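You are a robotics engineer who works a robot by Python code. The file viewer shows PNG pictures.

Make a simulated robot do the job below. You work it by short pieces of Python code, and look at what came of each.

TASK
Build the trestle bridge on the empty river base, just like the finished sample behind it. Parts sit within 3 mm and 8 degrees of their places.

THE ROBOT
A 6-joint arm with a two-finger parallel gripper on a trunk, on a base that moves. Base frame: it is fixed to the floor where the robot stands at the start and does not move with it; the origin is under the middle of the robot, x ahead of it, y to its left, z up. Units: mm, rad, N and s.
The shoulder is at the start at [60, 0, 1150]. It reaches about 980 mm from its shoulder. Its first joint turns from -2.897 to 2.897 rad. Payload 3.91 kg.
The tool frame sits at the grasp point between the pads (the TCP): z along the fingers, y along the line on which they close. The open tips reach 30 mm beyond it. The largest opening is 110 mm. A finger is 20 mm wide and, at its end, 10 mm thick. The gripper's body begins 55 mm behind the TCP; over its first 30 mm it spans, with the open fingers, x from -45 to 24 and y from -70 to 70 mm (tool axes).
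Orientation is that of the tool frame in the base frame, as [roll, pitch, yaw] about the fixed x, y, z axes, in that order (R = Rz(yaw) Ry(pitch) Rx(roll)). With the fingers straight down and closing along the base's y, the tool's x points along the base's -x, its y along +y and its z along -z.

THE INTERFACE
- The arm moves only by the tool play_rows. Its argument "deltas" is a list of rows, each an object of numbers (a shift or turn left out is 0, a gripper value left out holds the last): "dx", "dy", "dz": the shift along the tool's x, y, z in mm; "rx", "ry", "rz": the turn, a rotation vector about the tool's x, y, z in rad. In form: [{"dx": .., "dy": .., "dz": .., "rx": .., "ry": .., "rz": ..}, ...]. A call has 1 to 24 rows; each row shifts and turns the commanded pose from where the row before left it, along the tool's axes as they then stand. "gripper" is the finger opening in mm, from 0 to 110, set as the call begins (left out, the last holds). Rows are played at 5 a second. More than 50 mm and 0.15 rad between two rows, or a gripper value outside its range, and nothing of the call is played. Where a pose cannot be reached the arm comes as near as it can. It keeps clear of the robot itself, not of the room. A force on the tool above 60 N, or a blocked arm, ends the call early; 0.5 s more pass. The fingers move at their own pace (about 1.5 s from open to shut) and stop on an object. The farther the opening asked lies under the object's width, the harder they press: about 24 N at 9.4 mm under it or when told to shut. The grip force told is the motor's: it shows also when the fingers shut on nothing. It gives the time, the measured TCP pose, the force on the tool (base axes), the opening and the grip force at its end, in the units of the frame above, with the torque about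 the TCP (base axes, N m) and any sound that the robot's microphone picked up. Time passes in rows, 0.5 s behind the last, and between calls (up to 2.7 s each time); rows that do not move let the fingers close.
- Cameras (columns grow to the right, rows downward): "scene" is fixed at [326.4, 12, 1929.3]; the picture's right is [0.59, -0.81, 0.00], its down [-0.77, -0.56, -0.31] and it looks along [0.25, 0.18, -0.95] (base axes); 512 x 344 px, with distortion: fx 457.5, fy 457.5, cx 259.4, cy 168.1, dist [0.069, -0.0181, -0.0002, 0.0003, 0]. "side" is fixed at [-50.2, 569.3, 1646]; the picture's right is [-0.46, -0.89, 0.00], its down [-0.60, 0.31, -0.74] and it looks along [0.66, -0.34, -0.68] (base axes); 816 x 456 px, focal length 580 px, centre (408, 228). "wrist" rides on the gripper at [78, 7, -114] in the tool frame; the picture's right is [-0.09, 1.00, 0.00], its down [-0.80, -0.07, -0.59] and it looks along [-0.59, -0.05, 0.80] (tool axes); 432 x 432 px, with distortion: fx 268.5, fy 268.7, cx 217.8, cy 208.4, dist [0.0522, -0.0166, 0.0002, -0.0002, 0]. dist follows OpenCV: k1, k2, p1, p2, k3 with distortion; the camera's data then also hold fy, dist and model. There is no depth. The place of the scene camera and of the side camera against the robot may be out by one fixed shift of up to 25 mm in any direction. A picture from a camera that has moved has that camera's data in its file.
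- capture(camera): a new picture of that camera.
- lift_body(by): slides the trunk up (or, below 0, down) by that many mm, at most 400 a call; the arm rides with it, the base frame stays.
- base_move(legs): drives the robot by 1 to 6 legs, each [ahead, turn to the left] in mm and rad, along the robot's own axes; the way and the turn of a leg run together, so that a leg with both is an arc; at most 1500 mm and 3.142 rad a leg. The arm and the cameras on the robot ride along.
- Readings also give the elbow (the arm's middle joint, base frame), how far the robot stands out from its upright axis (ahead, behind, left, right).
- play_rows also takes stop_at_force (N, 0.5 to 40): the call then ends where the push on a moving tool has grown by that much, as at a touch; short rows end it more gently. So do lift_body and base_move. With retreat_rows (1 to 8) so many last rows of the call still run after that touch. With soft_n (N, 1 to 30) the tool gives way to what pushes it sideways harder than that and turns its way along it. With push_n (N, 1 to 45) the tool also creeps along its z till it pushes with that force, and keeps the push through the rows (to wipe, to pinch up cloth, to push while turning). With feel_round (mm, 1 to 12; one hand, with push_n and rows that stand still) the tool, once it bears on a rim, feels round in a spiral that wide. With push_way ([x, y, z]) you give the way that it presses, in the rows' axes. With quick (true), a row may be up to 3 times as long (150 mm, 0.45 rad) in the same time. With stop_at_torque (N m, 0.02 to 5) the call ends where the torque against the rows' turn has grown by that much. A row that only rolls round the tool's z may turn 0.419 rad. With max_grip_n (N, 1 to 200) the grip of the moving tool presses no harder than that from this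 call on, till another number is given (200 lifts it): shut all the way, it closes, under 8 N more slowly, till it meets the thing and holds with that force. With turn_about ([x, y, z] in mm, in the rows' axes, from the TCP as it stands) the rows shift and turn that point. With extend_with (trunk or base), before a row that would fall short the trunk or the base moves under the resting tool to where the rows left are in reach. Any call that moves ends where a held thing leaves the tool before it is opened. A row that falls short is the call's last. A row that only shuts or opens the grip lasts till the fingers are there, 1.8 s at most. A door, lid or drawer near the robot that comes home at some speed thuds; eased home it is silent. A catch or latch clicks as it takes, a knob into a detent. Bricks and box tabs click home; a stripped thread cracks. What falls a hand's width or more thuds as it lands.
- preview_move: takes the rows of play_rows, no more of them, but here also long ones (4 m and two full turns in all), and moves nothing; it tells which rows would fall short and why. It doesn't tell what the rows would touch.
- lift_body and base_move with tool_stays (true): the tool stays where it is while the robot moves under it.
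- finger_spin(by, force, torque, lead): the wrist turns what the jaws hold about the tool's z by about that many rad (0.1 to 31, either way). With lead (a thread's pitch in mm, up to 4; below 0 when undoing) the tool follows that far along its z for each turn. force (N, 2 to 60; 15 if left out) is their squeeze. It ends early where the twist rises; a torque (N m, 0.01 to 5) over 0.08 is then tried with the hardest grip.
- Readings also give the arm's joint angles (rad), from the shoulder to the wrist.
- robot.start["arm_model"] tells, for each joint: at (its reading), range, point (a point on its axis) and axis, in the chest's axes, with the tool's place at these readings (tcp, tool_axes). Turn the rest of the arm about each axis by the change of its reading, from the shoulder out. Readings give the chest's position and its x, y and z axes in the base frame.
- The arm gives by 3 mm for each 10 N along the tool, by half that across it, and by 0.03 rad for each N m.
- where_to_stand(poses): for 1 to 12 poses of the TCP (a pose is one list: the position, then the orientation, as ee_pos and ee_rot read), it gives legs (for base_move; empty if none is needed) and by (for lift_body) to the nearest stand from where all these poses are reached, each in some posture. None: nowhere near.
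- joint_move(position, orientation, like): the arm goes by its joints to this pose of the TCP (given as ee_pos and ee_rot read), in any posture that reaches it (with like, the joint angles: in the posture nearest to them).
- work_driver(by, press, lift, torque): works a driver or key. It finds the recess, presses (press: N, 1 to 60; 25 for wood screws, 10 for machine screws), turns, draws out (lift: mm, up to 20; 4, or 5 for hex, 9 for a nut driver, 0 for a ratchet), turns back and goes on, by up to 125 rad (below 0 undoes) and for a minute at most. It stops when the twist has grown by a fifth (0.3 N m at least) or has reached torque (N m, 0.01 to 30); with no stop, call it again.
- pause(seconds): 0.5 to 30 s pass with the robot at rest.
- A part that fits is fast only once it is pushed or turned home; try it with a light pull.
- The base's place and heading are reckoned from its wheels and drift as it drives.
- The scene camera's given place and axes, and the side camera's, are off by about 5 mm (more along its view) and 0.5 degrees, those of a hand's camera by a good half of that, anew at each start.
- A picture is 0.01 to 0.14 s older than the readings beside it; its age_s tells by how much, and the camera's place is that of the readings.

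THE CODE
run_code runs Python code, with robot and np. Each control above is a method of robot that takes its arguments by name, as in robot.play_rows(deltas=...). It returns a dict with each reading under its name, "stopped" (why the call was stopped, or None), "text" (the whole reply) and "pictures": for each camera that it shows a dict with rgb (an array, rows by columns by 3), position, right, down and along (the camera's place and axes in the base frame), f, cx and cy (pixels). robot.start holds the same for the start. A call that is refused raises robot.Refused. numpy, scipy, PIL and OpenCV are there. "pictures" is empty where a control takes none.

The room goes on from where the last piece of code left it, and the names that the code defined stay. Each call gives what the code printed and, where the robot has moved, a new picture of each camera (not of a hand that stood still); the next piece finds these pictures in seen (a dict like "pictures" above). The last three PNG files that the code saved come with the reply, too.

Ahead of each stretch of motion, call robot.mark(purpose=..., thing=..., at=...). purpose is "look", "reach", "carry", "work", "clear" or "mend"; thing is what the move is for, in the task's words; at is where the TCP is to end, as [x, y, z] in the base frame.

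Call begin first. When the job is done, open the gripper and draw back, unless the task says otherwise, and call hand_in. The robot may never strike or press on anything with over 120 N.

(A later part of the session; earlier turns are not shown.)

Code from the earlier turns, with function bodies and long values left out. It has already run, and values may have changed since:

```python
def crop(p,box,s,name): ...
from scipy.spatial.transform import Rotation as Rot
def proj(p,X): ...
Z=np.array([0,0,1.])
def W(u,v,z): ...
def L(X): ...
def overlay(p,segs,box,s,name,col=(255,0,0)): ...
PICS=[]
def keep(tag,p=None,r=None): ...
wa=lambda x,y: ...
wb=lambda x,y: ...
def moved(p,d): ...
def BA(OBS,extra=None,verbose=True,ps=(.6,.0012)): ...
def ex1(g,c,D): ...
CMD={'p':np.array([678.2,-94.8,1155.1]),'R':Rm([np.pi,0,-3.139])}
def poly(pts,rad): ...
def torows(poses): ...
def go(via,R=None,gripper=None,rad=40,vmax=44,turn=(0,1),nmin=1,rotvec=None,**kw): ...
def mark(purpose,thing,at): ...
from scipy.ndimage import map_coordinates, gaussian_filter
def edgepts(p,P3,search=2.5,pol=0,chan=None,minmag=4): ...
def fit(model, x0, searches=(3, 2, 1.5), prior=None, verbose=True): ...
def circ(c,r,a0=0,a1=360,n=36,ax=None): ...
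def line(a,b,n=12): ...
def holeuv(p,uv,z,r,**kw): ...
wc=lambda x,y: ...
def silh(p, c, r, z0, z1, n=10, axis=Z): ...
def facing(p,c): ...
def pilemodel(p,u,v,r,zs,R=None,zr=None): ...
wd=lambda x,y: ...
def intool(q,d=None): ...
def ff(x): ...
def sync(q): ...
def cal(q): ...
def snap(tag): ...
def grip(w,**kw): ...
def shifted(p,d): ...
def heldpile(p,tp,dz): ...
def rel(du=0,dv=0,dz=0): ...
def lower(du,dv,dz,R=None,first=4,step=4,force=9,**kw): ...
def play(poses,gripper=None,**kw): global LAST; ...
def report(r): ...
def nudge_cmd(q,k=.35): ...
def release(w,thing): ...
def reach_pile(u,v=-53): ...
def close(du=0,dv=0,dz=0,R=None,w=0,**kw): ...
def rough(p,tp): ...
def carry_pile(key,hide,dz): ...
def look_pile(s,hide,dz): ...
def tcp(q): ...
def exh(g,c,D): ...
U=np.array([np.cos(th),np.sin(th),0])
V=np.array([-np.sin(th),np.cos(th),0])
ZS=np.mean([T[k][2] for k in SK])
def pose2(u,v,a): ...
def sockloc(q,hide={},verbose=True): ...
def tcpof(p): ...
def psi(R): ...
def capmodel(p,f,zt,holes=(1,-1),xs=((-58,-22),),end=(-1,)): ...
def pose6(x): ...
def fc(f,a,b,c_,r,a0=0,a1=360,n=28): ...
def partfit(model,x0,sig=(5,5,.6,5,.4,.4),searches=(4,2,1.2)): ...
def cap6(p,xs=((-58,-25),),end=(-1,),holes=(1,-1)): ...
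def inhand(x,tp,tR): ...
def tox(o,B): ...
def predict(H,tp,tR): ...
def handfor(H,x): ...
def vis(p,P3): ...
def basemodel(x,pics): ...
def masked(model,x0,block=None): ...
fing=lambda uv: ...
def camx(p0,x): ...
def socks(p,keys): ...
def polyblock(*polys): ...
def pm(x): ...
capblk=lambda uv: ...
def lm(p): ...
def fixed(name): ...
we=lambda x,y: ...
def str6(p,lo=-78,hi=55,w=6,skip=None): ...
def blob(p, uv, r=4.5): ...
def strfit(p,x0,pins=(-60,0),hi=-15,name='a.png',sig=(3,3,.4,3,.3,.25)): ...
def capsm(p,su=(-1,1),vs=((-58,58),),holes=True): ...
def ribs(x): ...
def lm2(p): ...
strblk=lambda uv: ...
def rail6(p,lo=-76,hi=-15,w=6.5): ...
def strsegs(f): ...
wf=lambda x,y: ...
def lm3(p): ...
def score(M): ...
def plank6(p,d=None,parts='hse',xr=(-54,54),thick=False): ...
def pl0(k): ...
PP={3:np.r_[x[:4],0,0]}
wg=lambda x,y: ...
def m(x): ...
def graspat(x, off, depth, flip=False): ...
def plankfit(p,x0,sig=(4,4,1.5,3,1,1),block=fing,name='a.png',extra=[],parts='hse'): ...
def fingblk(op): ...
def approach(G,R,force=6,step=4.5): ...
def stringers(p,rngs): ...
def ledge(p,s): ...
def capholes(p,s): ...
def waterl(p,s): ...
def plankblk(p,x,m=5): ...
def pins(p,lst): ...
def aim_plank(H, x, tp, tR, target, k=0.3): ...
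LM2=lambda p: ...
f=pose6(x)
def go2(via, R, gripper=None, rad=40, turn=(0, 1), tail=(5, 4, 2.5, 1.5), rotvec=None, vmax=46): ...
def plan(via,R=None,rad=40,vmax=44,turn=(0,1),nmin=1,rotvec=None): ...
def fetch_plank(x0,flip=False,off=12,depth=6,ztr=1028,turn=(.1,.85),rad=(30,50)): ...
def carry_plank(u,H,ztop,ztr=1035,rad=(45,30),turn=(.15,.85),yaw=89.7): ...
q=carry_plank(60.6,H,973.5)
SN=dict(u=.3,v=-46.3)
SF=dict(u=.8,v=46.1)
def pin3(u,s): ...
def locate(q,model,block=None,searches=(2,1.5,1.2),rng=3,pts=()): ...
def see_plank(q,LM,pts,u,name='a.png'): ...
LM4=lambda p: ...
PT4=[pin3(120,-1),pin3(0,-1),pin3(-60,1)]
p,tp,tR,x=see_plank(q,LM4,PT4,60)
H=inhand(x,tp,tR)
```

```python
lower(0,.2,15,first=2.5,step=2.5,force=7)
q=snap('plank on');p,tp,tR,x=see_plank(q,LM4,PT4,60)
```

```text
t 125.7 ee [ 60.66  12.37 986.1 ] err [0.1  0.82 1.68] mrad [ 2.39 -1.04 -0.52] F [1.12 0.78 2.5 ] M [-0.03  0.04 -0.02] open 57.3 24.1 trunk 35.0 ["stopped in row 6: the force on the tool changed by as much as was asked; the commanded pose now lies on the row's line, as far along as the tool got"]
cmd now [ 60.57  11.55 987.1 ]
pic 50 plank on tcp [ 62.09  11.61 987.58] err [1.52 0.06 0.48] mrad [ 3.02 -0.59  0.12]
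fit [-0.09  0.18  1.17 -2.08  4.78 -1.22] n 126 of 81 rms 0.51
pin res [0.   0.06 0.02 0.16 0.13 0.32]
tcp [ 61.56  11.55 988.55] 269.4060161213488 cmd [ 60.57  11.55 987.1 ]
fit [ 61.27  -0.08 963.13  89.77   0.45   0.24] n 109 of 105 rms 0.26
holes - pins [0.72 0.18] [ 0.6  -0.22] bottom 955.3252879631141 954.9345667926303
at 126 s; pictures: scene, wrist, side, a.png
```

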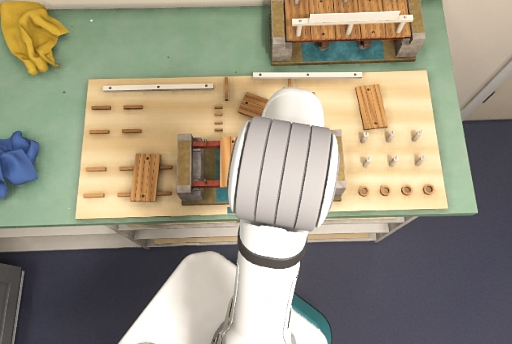

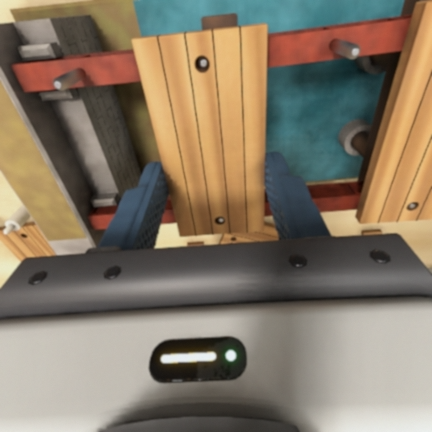

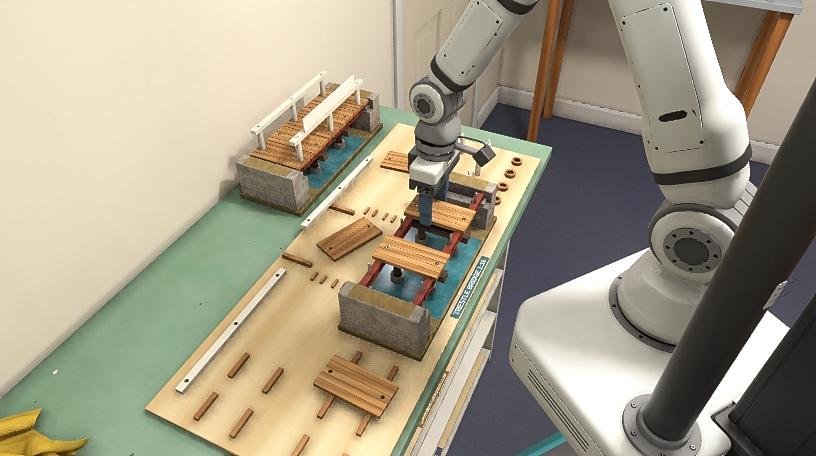

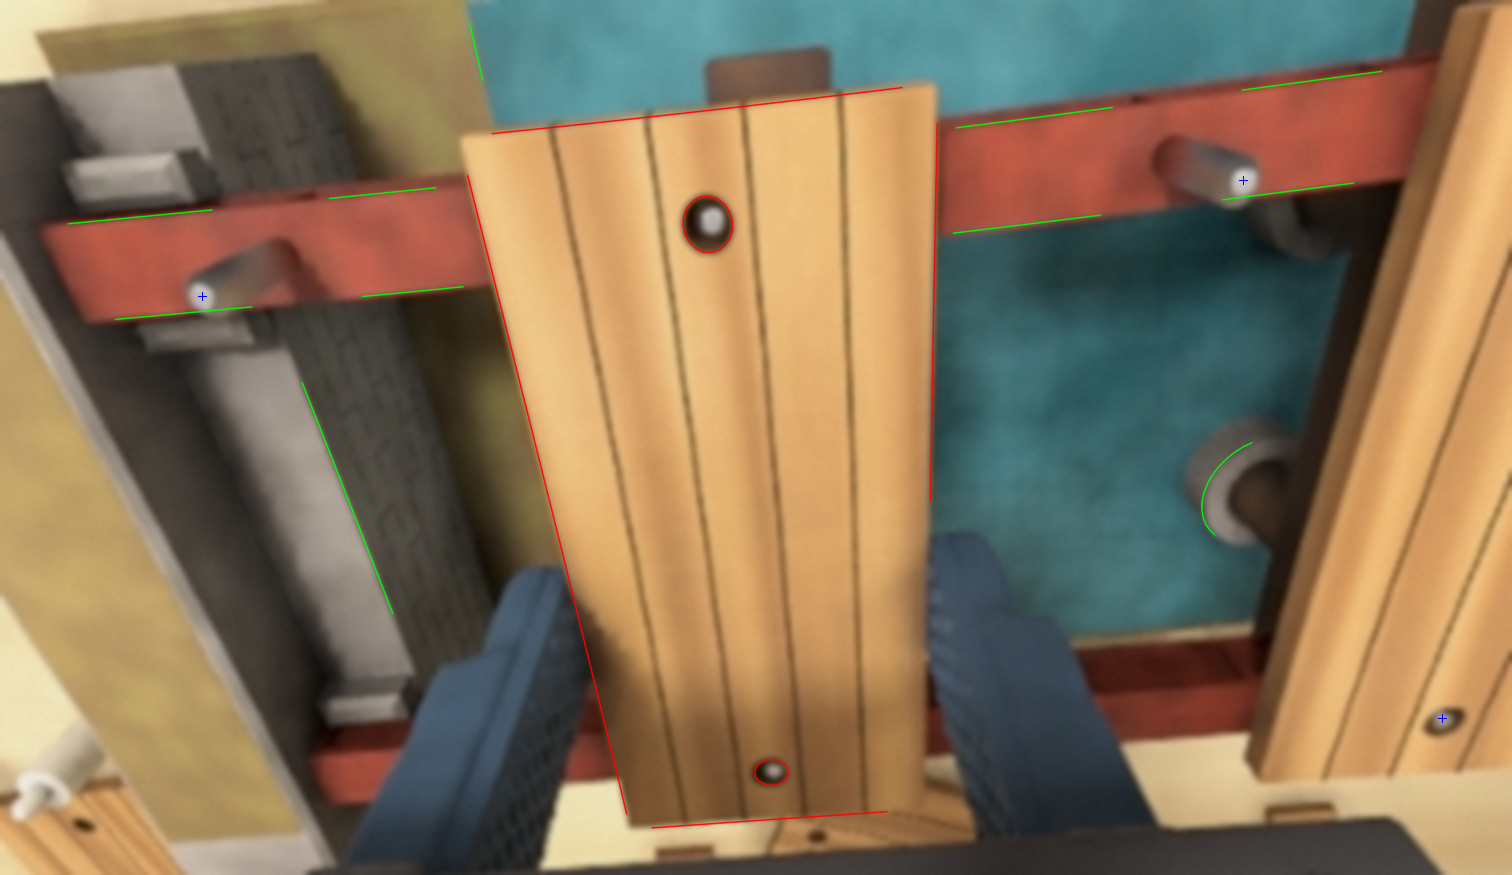

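```python
def pin3(u,s):S=SN if s<0 else SF;return W(u+S['u'],S['v'],978.4 if u%120==0 else 961.9)
release(69,'deck plank')
H=fetch_plank(PP[3],flip=True,depth=6,turn=(.15,.8),rad=(25,50))
q=carry_plank(.55,H,990,ztr=1042,rad=(45,20),turn=(.3,.9))
crop(q,(0,0,432,250),3.5,'a.png')
```

```text
t 126.5 ee [ 60.65  12.51 985.9 ] err [ 0.08  0.96 -1.2 ] mrad [ 2.39 -1.04 -0.52] F [-0.09  0.7  -0.6 ] M [-0.    0.01  0.01] open 69.2 0.1 trunk 35.0 ['mean force: [-0.21, -0.13, 0.51]']
grasp [  1.56 168.07 900.16] 336.7806754130929
t 130.7 ee [  2.38 168.9  900.4 ] err [0.81 0.83 0.24] mrad [ 3.36 -3.53  0.69] F [-0.99  0.52 -0.2 ] M [-0.05  0.02  0.  ] open 69.2 0.2 trunk 35.0 []
pic 51 plank at tcp [  2.91 168.12 901.3 ] err [1.35 0.05 1.14] mrad [ 1.03 -1.87 -1.73]
fit [ 12.44 163.11 877.23 156.98  -0.72   0.96] n 101 of 111 rms 0.41
before closing [10.7   0.87 24.09] [179.39  -0.88 179.7 ]
t 131.9 ee [  1.   167.95 900.7 ] err [-0.57 -0.12  0.54] mrad [ 2.45 -3.13  0.69] F [ 0.43 -0.59 -0.6 ] M [ 0.03  0.03 -0.03] open 57.2 23.5 trunk 35.0 ['mean force: [-0.26, -0.01, -0.15]']
pic 52 plank held tcp [  3.   168.19 900.91] err [1.44 0.13 0.75] mrad [ 2.66 -1.19 -1.92]
fit [ 13.13 163.94 877.47 156.86  -1.72   0.84] n 94 of 99 rms 0.38
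held [10.99 -0.03 23.44] [178.45  -0.83 179.81]
aim [   1.25   10.64 1013.59] 269.48654884698334
t 136.0 ee [   2.14   10.95 1013.3 ] err [ 0.9   0.31 -0.29] mrad [ 0.53 -0.51  3.19] F [-0.38  0.81 -0.7 ] M [ 0.01 -0.01 -0.02] open 57.2 23.9 trunk 35.0 []
pic 53 plank over tcp [   1.13   10.48 1014.41] err [-0.11 -0.16  0.82] mrad [ 0.19 -2.64  3.75]
at 136 s; pictures: scene, wrist, side, b.png, a.png
```

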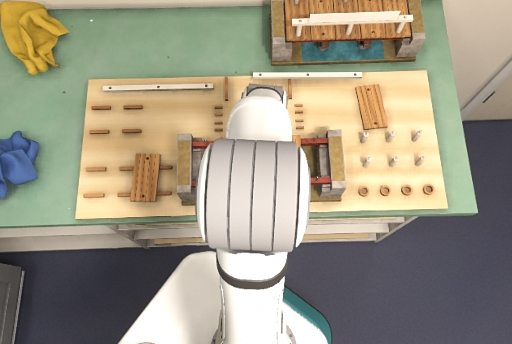

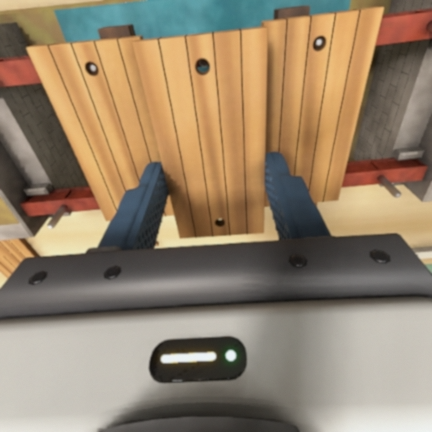

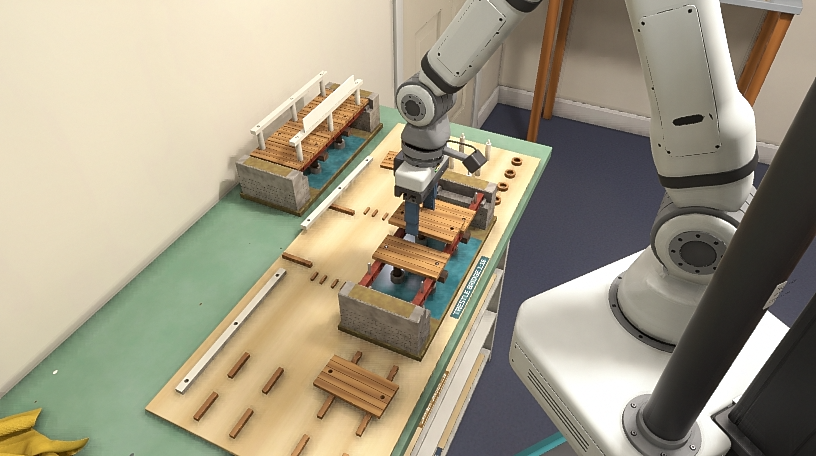

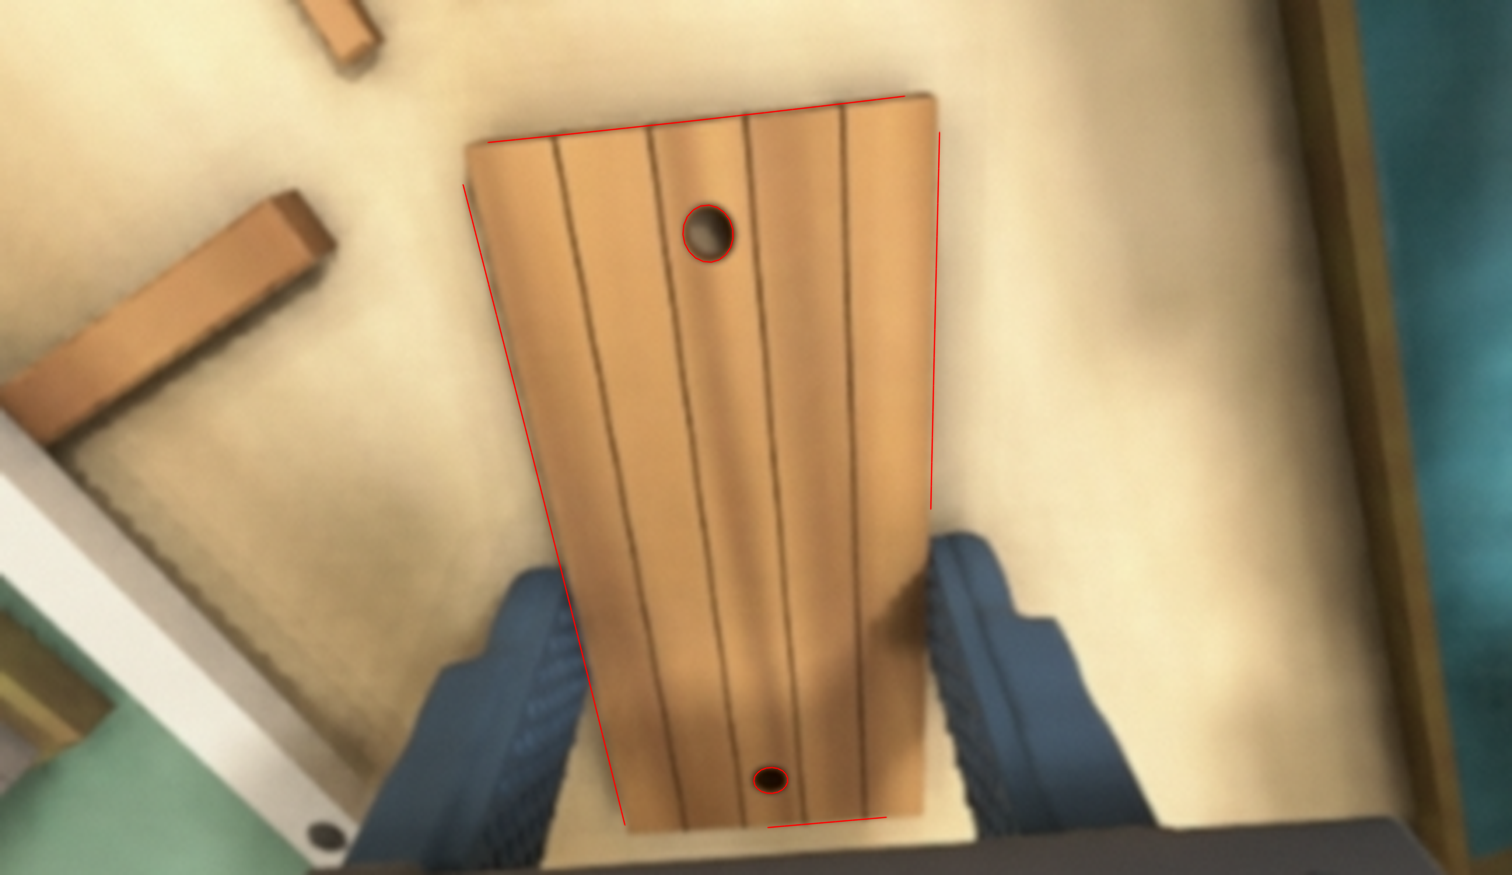

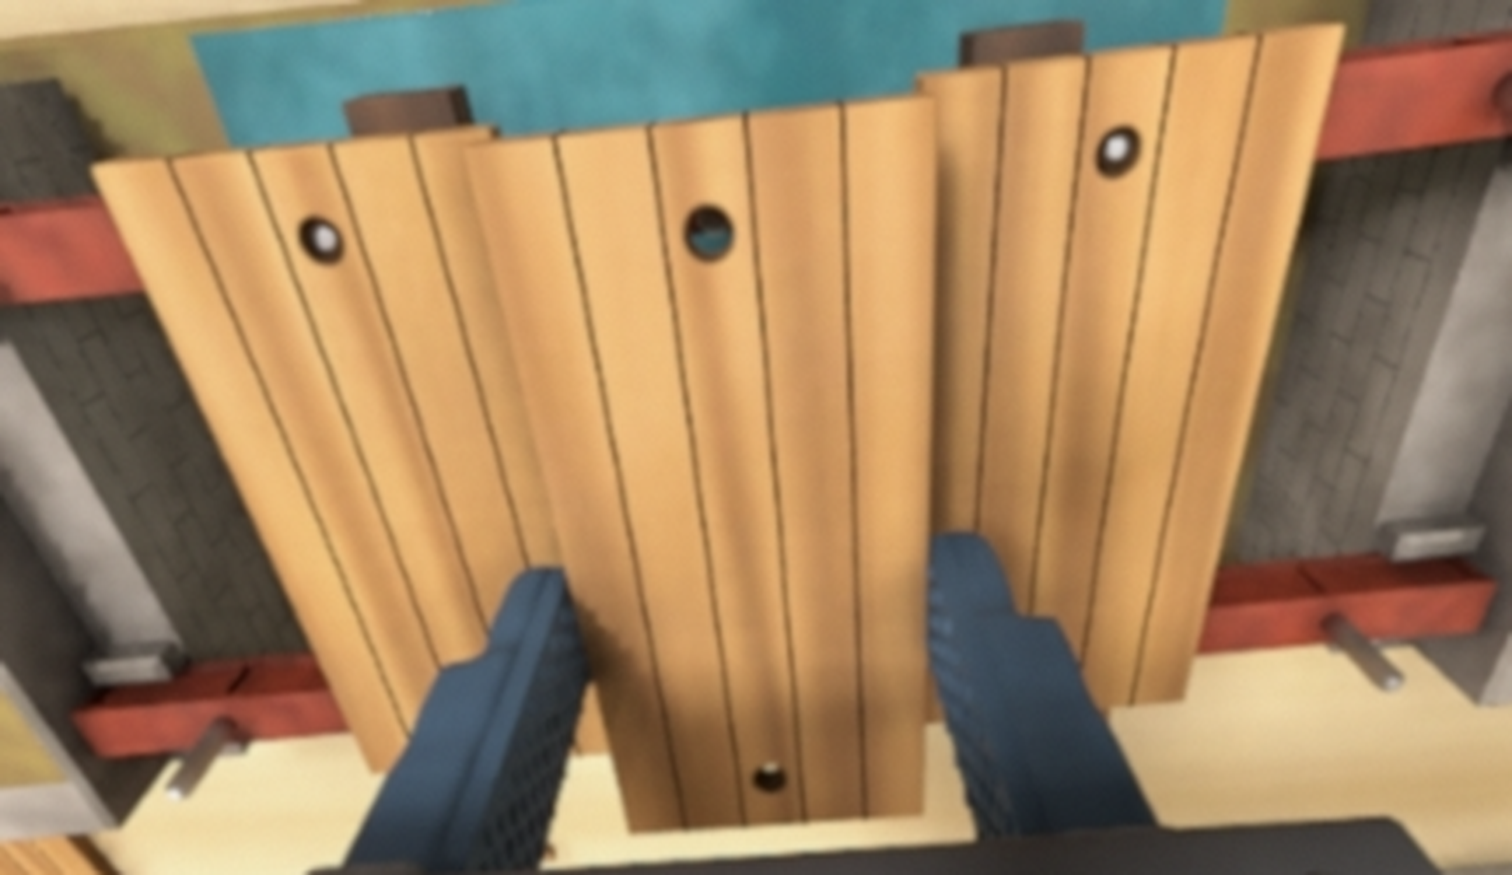

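```python
_edge0=edgepts
def edgepts(p,P3,search=2.5,pol=0,chan=None,minmag=4,ridge=False):
    if not ridge:return _edge0(p,P3,search,pol,chan,minmag)
    if '_f' not in p:_edge0(p,P3)
    uv=proj(p,P3);t=np.gradient(uv,axis=0);t/=np.linalg.norm(t,axis=1)[:,None]+1e-9;n=np.c_[t[:,1],-t[:,0]]
    ss=np.arange(-search-1.5,search+1.51,.25);xy=uv[:,None,:]+ss[None,:,None]*n[:,None,:]
    I=map_coordinates(p['_f'][0],[xy[...,1],xy[...,0]],order=3,mode='nearest');m=(I[:,12:]+I[:,:-12])/2-I[:,6:-6];s2=ss[6:-6]
    i=m.argmax(1);ok=(i>0)&(i<len(s2)-1);i=np.clip(i,1,len(s2)-2);a=np.arange(len(i));y0,y1,y2=m[a,i-1],m[a,i],m[a,i+1]
    off=s2[i]+.125*(y0-y2)/(y0-2*y1+y2-1e-9);return uv+off[:,None]*n,n,ok&(y1>minmag),y1
_score0=score
def score(M):
    S=_score0([m_ for m_ in M if not(len(m_)>2 and m_[2].get('ridge'))])
    for m_ in M:
        if len(m_)>2 and m_[2].get('ridge'):
            p,P3=m_[:2];uv=proj(p,P3);t=np.gradient(uv,axis=0);t/=np.linalg.norm(t,axis=1)[:,None]+1e-9;n=np.c_[t[:,1],-t[:,0]]
            g=lambda k:map_coordinates(p['_f'][0],(uv+k*n)[:,::-1].T,order=1,mode='nearest');S+=np.sqrt(np.clip((g(2)+g(-2))/2-g(0),0,None)).sum()
    return S
def plankg(p,g=(5.83,17.5),holes=True):
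    def m(f):
        M=[(p,line(f(-55,s*y,0),f(55,s*y,0),22),dict(ridge=True)) for y in g for s in(1,-1)]
        return M+([(p,fc(f,s*46,0,0,3.2,n=24),dict(pol=-1)) for s in(1,-1)] if holes else [])
    return m
for i,x0 in((47,[171.87,185.49,876.03,13.56,0,0]),(51,[12.44,163.11,876.3,156.98,0,0]),(52,[13.4,163.8,876.3,156.8,0,0])):
    pp=cal(PICS[i]);x0=np.array(x0+[5.83,17.5]);fit(lambda x:plankg(pp,x[6:])(pose6(x[:6])),x0,searches=(2.5,1.5),prior=lambda x:x[4:6]*4)
```

```text
fit [171.72 185.49 876.54  13.49   0.     0.03   5.91  17.64] n 138 of 136 rms 0.2
fit [ 12.24 163.15 876.11 156.85   0.     0.03   5.92  17.64] n 138 of 136 rms 0.18
fit [ 12.82 164.1  876.33 156.75   0.     0.03   5.9   17.6 ] n 138 of 136 rms 0.17
at 136 s; pictures: none, as the robot has not moved
```

```python
def plankfit(p,x0,sig=(4,4,1,3,.12,.12),block=None,name='a.png',extra=[],parts=None):
    x0=np.array(x0,float);mm=masked(lambda x:plankg(p,(5.9,17.62))(pose6(x)),x0);edgepts(p,circ(W(0,0,ZS),5))
    G_=[x0+[a,b,0,0,0,0] for a in np.arange(-3,3.1,.6) for b in np.arange(-3,3.1,.6)];x1=max(G_,key=lambda x:score(mm(x)))
    x=fit(mm,x1,searches=(2.5,1.5,1.2),prior=lambda x:.3*(x-x0)/np.array(sig))
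    if name:overlay(p,p.get('segs',[])+[k[1] for k in mm(x)]+extra,(0,0,432,250),3.5,name)
    return x
def see_plank(q,LM,pts,u,name='a.png'):
    p,tp,tR=locate(q,LM,plankblk(cal(q),predict(H,*tcp(q))),pts=pts);print('tcp',L(tp),psi(tR),'cmd',L(CMD['p']))
    x=plankfit(p,predict(H,tp,tR),sig=(4,4,.7,3,.2,.3),name=name);f=pose6(x)
    print('holes - pins',(L(f(-46,0,-8))-L(pin3(u,-1)))[:2],(L(f(46,0,-8))-L(pin3(u,1)))[:2],'bottom',L(f(-46,0,-8))[2],L(f(46,0,-8))[2]);return p,tp,tR,x
def fetch_plank(x0,flip=False,off=12,depth=6,ztr=1028,turn=(.1,.85),rad=(30,50)):
    G,RG=graspat(x0,off,depth,flip);a=L(CMD['p']);b=L(G);print('grasp',b,psi(RG))
    mark('reach','deck plank',G)
    go2([W(a[0],a[1],ztr),W(b[0],b[1],ztr),G],RG,rad=list(rad),turn=turn)
    q=snap('plank at');p=cal(q);tp,tR=tcp(q)
    xs=np.array(x0,float)+[0,0,0,180*flip,0,0];x=plankfit(p,xs,name='b.png');h=inhand(x,tp,tR);print('before closing',h[0],Rot.from_matrix(h[1]).as_euler('xyz',degrees=True))
    assert abs(h[0][1])<3 and 21.5<h[0][2]<26.3
    grip(0)
    q=snap('plank held');p=cal(q);tp,tR=tcp(q)
    x=plankfit(p,np.r_[x[:4],0,0],name='b.png');h=inhand(x,tp,tR);print('held',h[0],Rot.from_matrix(h[1]).as_euler('xyz',degrees=True));return h
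H=inhand(plankfit(cal(PICS[52]),[12.8,164.1,876.3,156.75,0,0],name=None),*tcp(PICS[52]));print(H[0],Rot.from_matrix(H[1]).as_euler('xyz',degrees=True))
q=PICS[53]
LM3=lambda p:stringers(p,((95,110),(-110,-95),(128,146),(-146,-128),(98,112),(-112,-98)))+ledge(p,1)+ledge(p,-1)+[(p,line(W(-100,-72.47,882.13),W(100,-72.47,882.13),30),dict(chan=[1,0,-1],minmag=12))]+[(p,line(W(s*105.08,-70,882.13),W(s*105.08,-55,882.13),8),dict(chan=[1,0,-1],minmag=12)) for s in(1,-1)]
PT3=[pin3(60,-1),pin3(-60,-1),pin3(120,1),pin3(-120,1)]
p,tp,tR,x=see_plank(q,LM3,PT3,0);H=inhand(x,tp,tR)
```

```text
fit [ 12.81 164.11 876.28 156.75   0.01   0.03] n 142 of 136 rms 0.16
[10.63 -0.06 24.63] [-179.82   -0.02  179.92]
fit [ 0.29  0.11  0.1  -2.98 -0.22 -1.72] n 171 of 107 rms 0.78
pin res [-0.11  0.02  0.01  0.32  0.51 -0.11 -0.12 -3.04]
tcp [   1.58   10.24 1014.27] 269.6055276055528 cmd [   1.25   10.64 1013.59]
fit [  0.97  -0.04 989.44  89.69   1.56  -0.52] n 137 of 136 rms 0.11
holes - pins [0.2  0.34] [ 0.19 -0.07] bottom 981.021593626114 981.8552412081054
at 136 s; pictures: a.png
```

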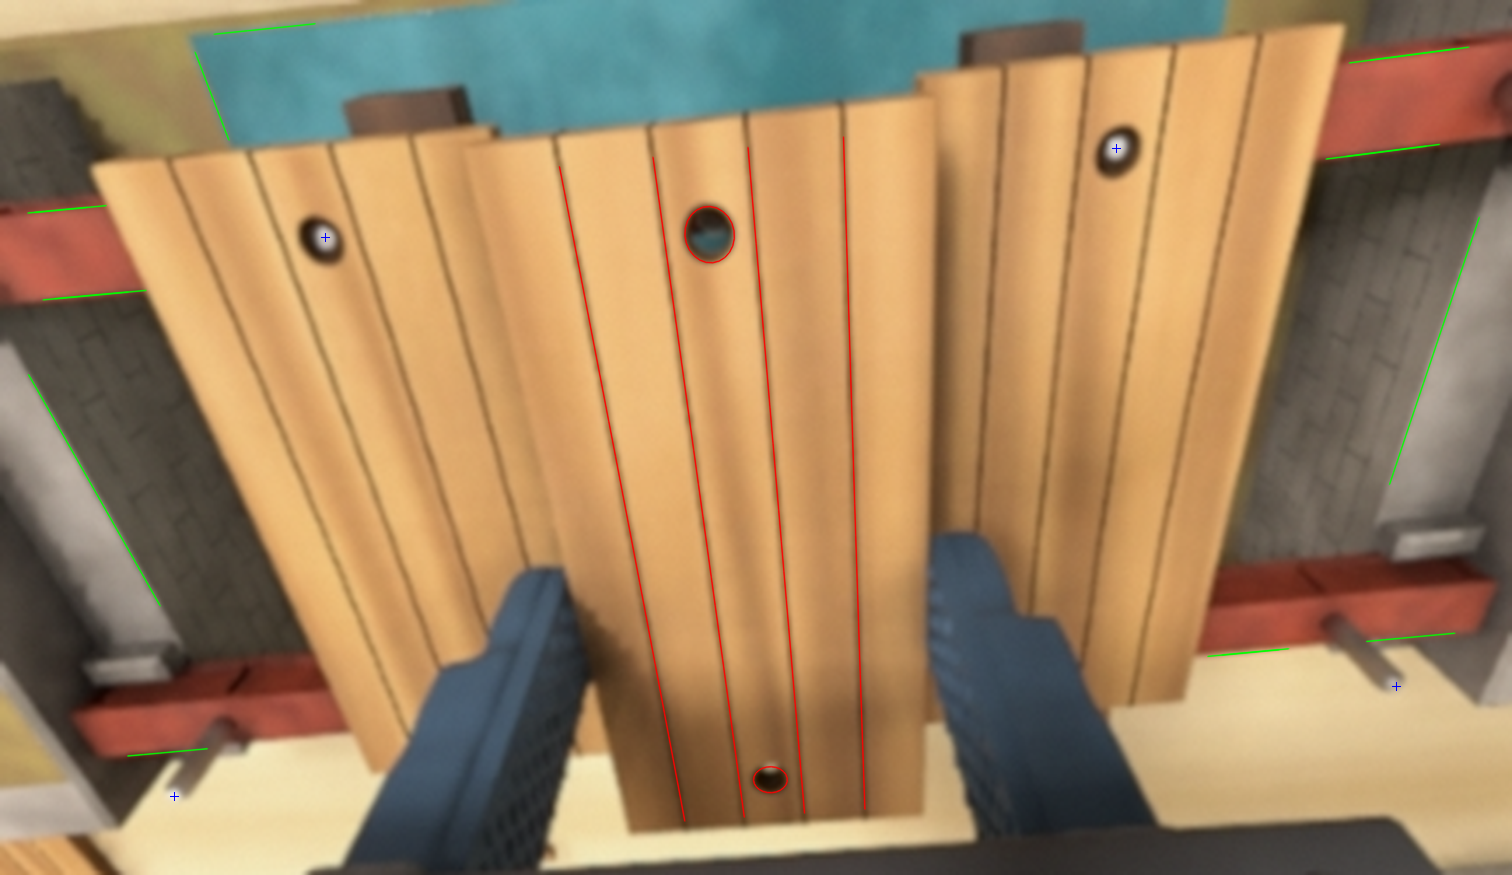

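```python
def thread(P_,R_,zend,force=5,step=3):
    n=int(np.ceil((L(P_)[2]-zend)/step));dz=L(P_)[2]-zend
    return play([(P_,R_),(P_-Z*1.2,R_)]+[(P_-Z*(1.2+(dz-1.2)*(i+1)/n),R_) for i in range(n)],stop_at_force=force)
P_,R_=aim_plank(H,x,tp,tR,[.55,-.1,988.8,89.7,0,0],k=.6);print(L(P_))
thread(P_,R_,993.3)
q=snap('plank in');p,tp,tR,x=see_plank(q,LM3,PT3[:2],0)
```

```text
[   0.29   10.65 1013.14]
t 138.2 ee [  0.04  11.84 992.3 ] err [-0.25  1.19 -1.  ] mrad [0.96 2.26 2.98] F [-0.41 -0.69  0.4 ] M [-0.02  0.    0.01] open 57.2 23.7 trunk 35.0 []
pic 54 plank in tcp [  0.65  10.38 993.51] err [ 0.36 -0.27  0.21] mrad [1.25 1.87 2.9 ]
fit [-0.06 -0.02  0.29 -0.52 -1.23 -2.46] n 102 of 64 rms 0.16
pin res [-0.01  0.01  0.03  0.14]
tcp [  0.93  10.29 993.77] 269.5814475813527 cmd [  0.29  10.65 993.3 ]
fit [  0.91  -0.34 969.15  89.67   0.12  -0.43] n 129 of 136 rms 0.22
holes - pins [0.33 0.02] [ 0.36 -0.38] bottom 960.8056516829834 961.4901620774729
at 138 s; pictures: scene, wrist, side, a.png
```

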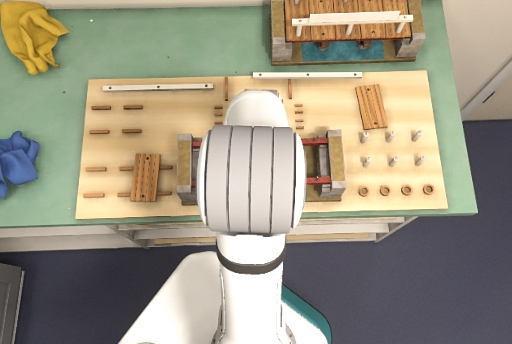

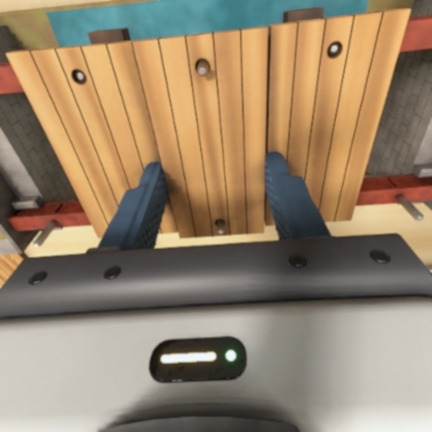

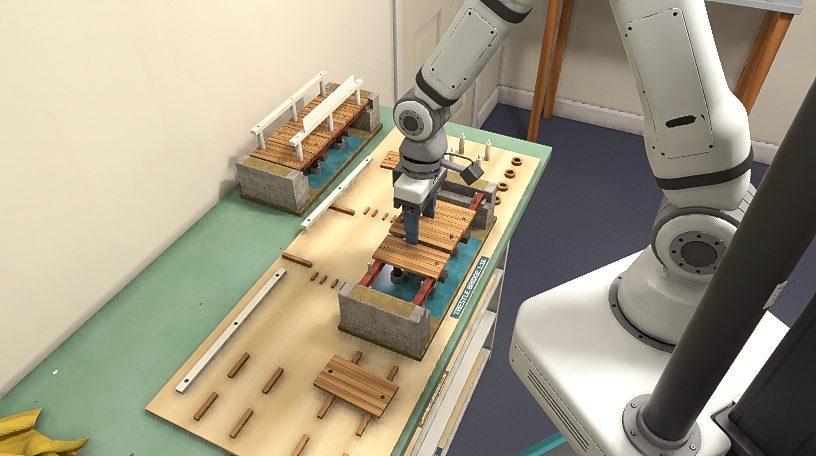

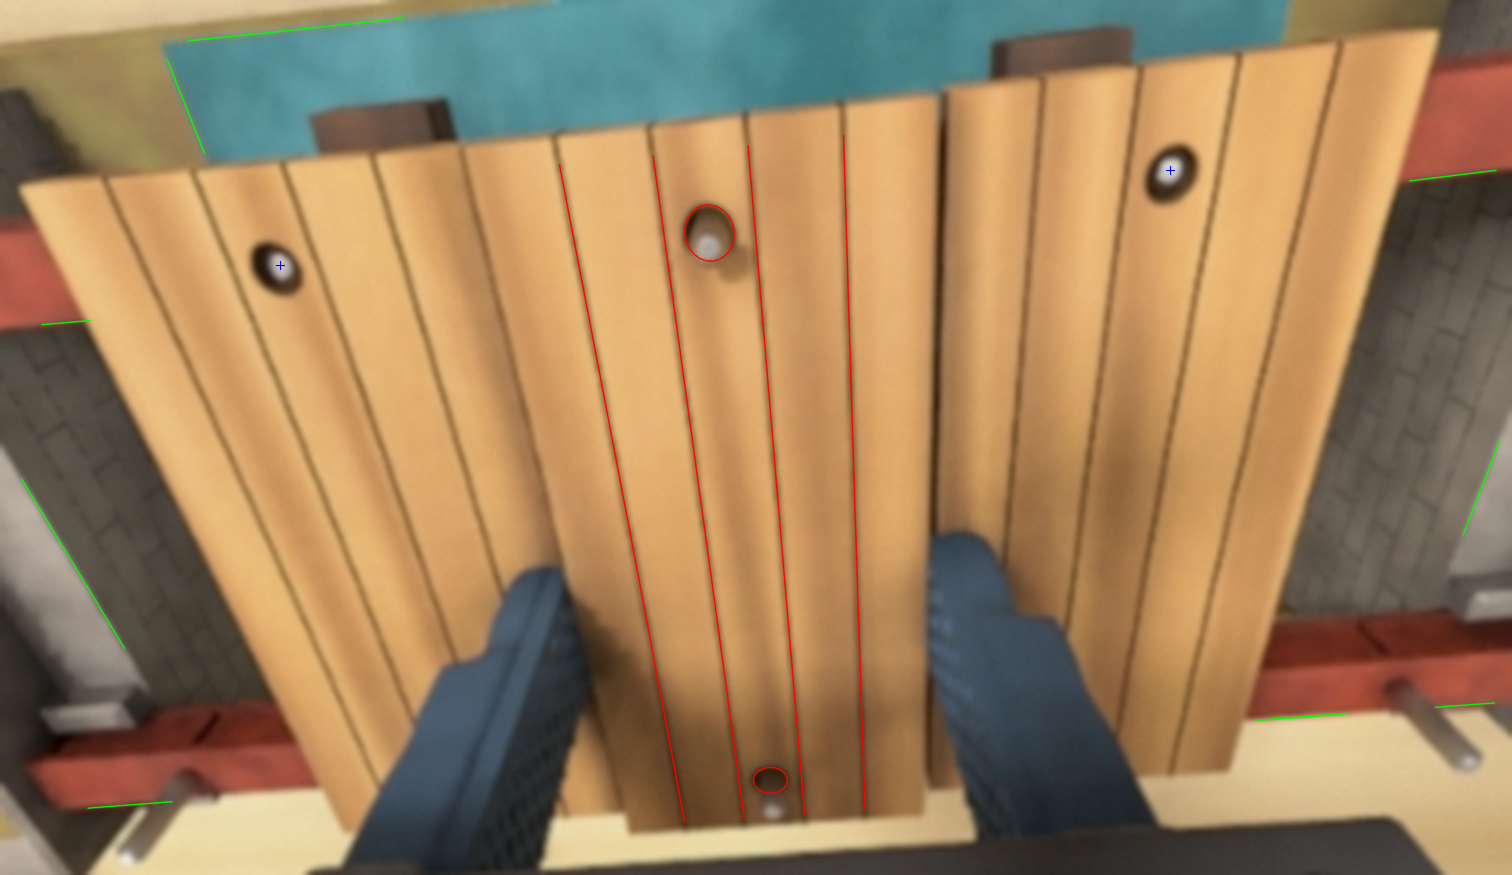

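```python
release(69,'deck plank')
q=snap('plank free');p,tp,tR=locate(q,LM3,plankblk(cal(q),x),pts=PT3[:2])
def grooves_only(p,x0):
    x0=np.array(x0,float);mm=masked(lambda x:plankg(p,(5.9,17.62),holes=False)(pose6(x))+[(p,line(pose6(x)(-57.95,-25,0),pose6(x)(-57.95,25,0),14),dict(chan=[1,0,0],minmag=15))],x0,fingblk(69))
    x=fit(mm,x0,searches=(3,2,1.2),prior=lambda x:.3*(x-x0)/np.array([3,3,5,3,3,3]));return x,[k[1] for k in mm(x)]
S=[]
for u in(-59.4,.6,61):x,s=grooves_only(p,[u,0,962,89.7,0,0]);S+=s
overlay(p,S,(0,0,432,250),3.5,'a.png');
```

```text
t 139.0 ee [  0.04  11.84 992.2 ] err [-0.25  1.19 -1.1 ] mrad [0.96 2.26 2.98] F [-0.08  0.06  1.7 ] M [-0.07  0.07  0.03] open 69.3 0.0 trunk 35.0 ['mean force: [-0.31, -0.24, 0.3]']
pic 55 plank free tcp [  0.64  10.4  993.52] err [ 0.35 -0.25  0.22] mrad [1.37 2.06 2.79]
fit [-0.3   0.    0.26 -0.58 -1.97 -2.58] n 101 of 63 rms 0.15
pin res [-0.   -0.    0.04  0.13]
fit [-60.13  -0.02 961.65  89.42   0.43  -0.06] n 75 of 71 rms 0.21
fit [  0.79  -0.22 962.13  89.72  -0.71   0.09] n 107 of 102 rms 0.16
fit [ 61.25  -0.13 962.49  89.75   0.18   0.07] n 63 of 60 rms 0.19
at 139 s; pictures: scene, wrist, side, a.png
```

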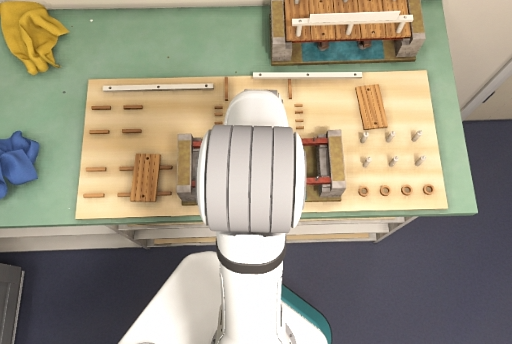

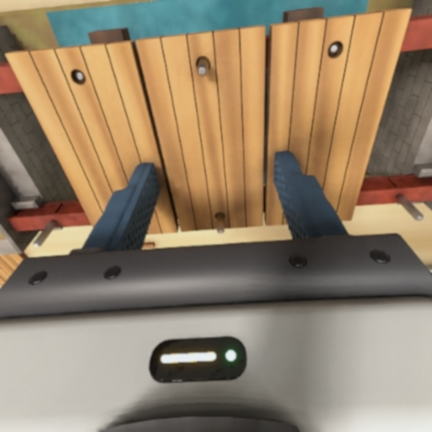

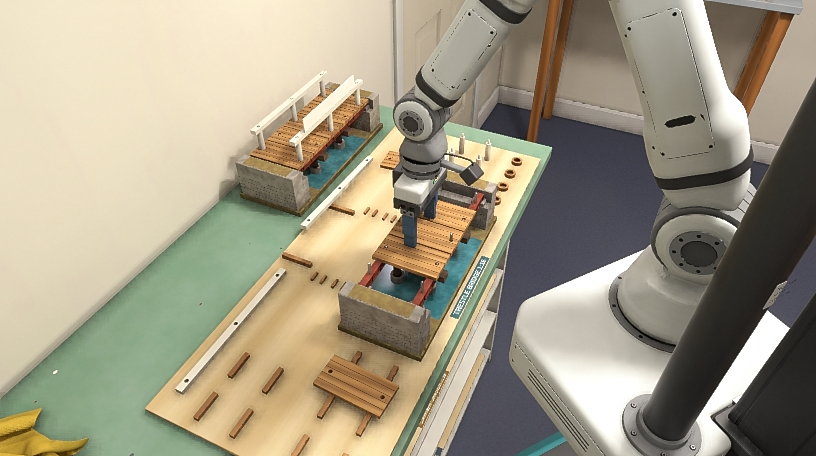

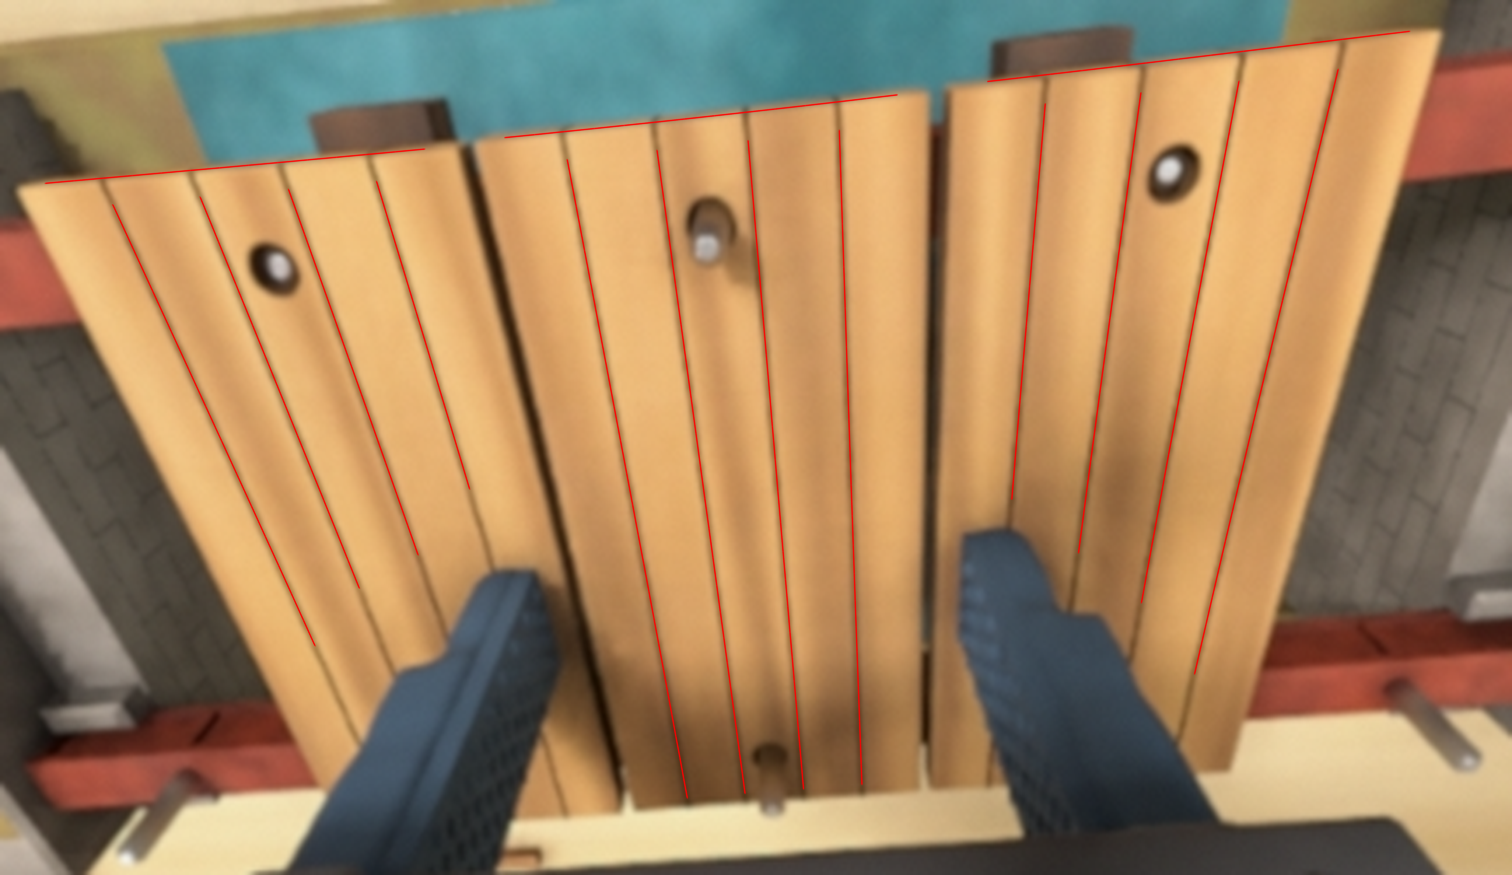

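```python
H=fetch_plank(PP[1],flip=True,off=9,depth=5.3,ztr=1030,turn=(.15,.8),rad=(28,45))
q=carry_plank(-119.45,H,990,ztr=1036,rad=(38,20),turn=(.3,.85))
crop(q,(0,0,432,250),3.5,'a.png')
```

```text
grasp [-269.56    2.47  909.35] 266.2887654626068
t 142.3 ee [-268.22    1.93  910.3 ] err [ 1.33 -0.54  0.95] mrad [ 4.06 -0.81  0.  ] F [-0.59  1.35  0.1 ] M [0.01 0.02 0.04] open 69.3 0.1 trunk 35.0 []
pic 56 plank at tcp [-268.16    2.92  909.3 ] err [ 1.4   0.45 -0.05] mrad [ 2.2  -2.79  0.64]
fit [-269.94   -6.05  883.63   86.43    0.01    0.16] n 142 of 136 rms 0.17
before closing [ 9.13  1.27 25.64] [-179.83   -0.28  179.89]
t 143.3 ee [-268.3     1.35  910.1 ] err [ 1.26 -1.12  0.75] mrad [ 4.06 -0.81  0.  ] F [-0.18 -0.24  0.6 ] M [-0.01  0.01 -0.01] open 57.6 24.0 trunk 35.0 ['mean force: [-0.26, -0.01, 0.24]']
pic 57 plank held tcp [-267.98    2.09  909.55] err [ 1.58 -0.38  0.2 ] mrad [ 2.96 -2.02 -0.38]
fit [-268.43   -6.12  884.07   86.3     0.01    0.08] n 142 of 136 rms 0.16
held [ 8.3  -0.04 25.45] [-179.89   -0.25  179.96]
aim [-119.49    8.19 1015.49] 269.6634411099588
t 146.0 ee [-119.8     9.15 1015.9 ] err [-0.31  0.97  0.41] mrad [ 1.65 -2.62 -3.91] F [ 0.8  -0.12 -0.3 ] M [ 0.    0.   -0.03] open 57.6 24.1 trunk 35.0 []
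pic 58 plank over tcp [-119.32    8.39 1016.35] err [0.17 0.2  0.86] mrad [ 3.58 -1.89 -4.83]
at 146 s; pictures: scene, wrist, side, b.png, a.png
```

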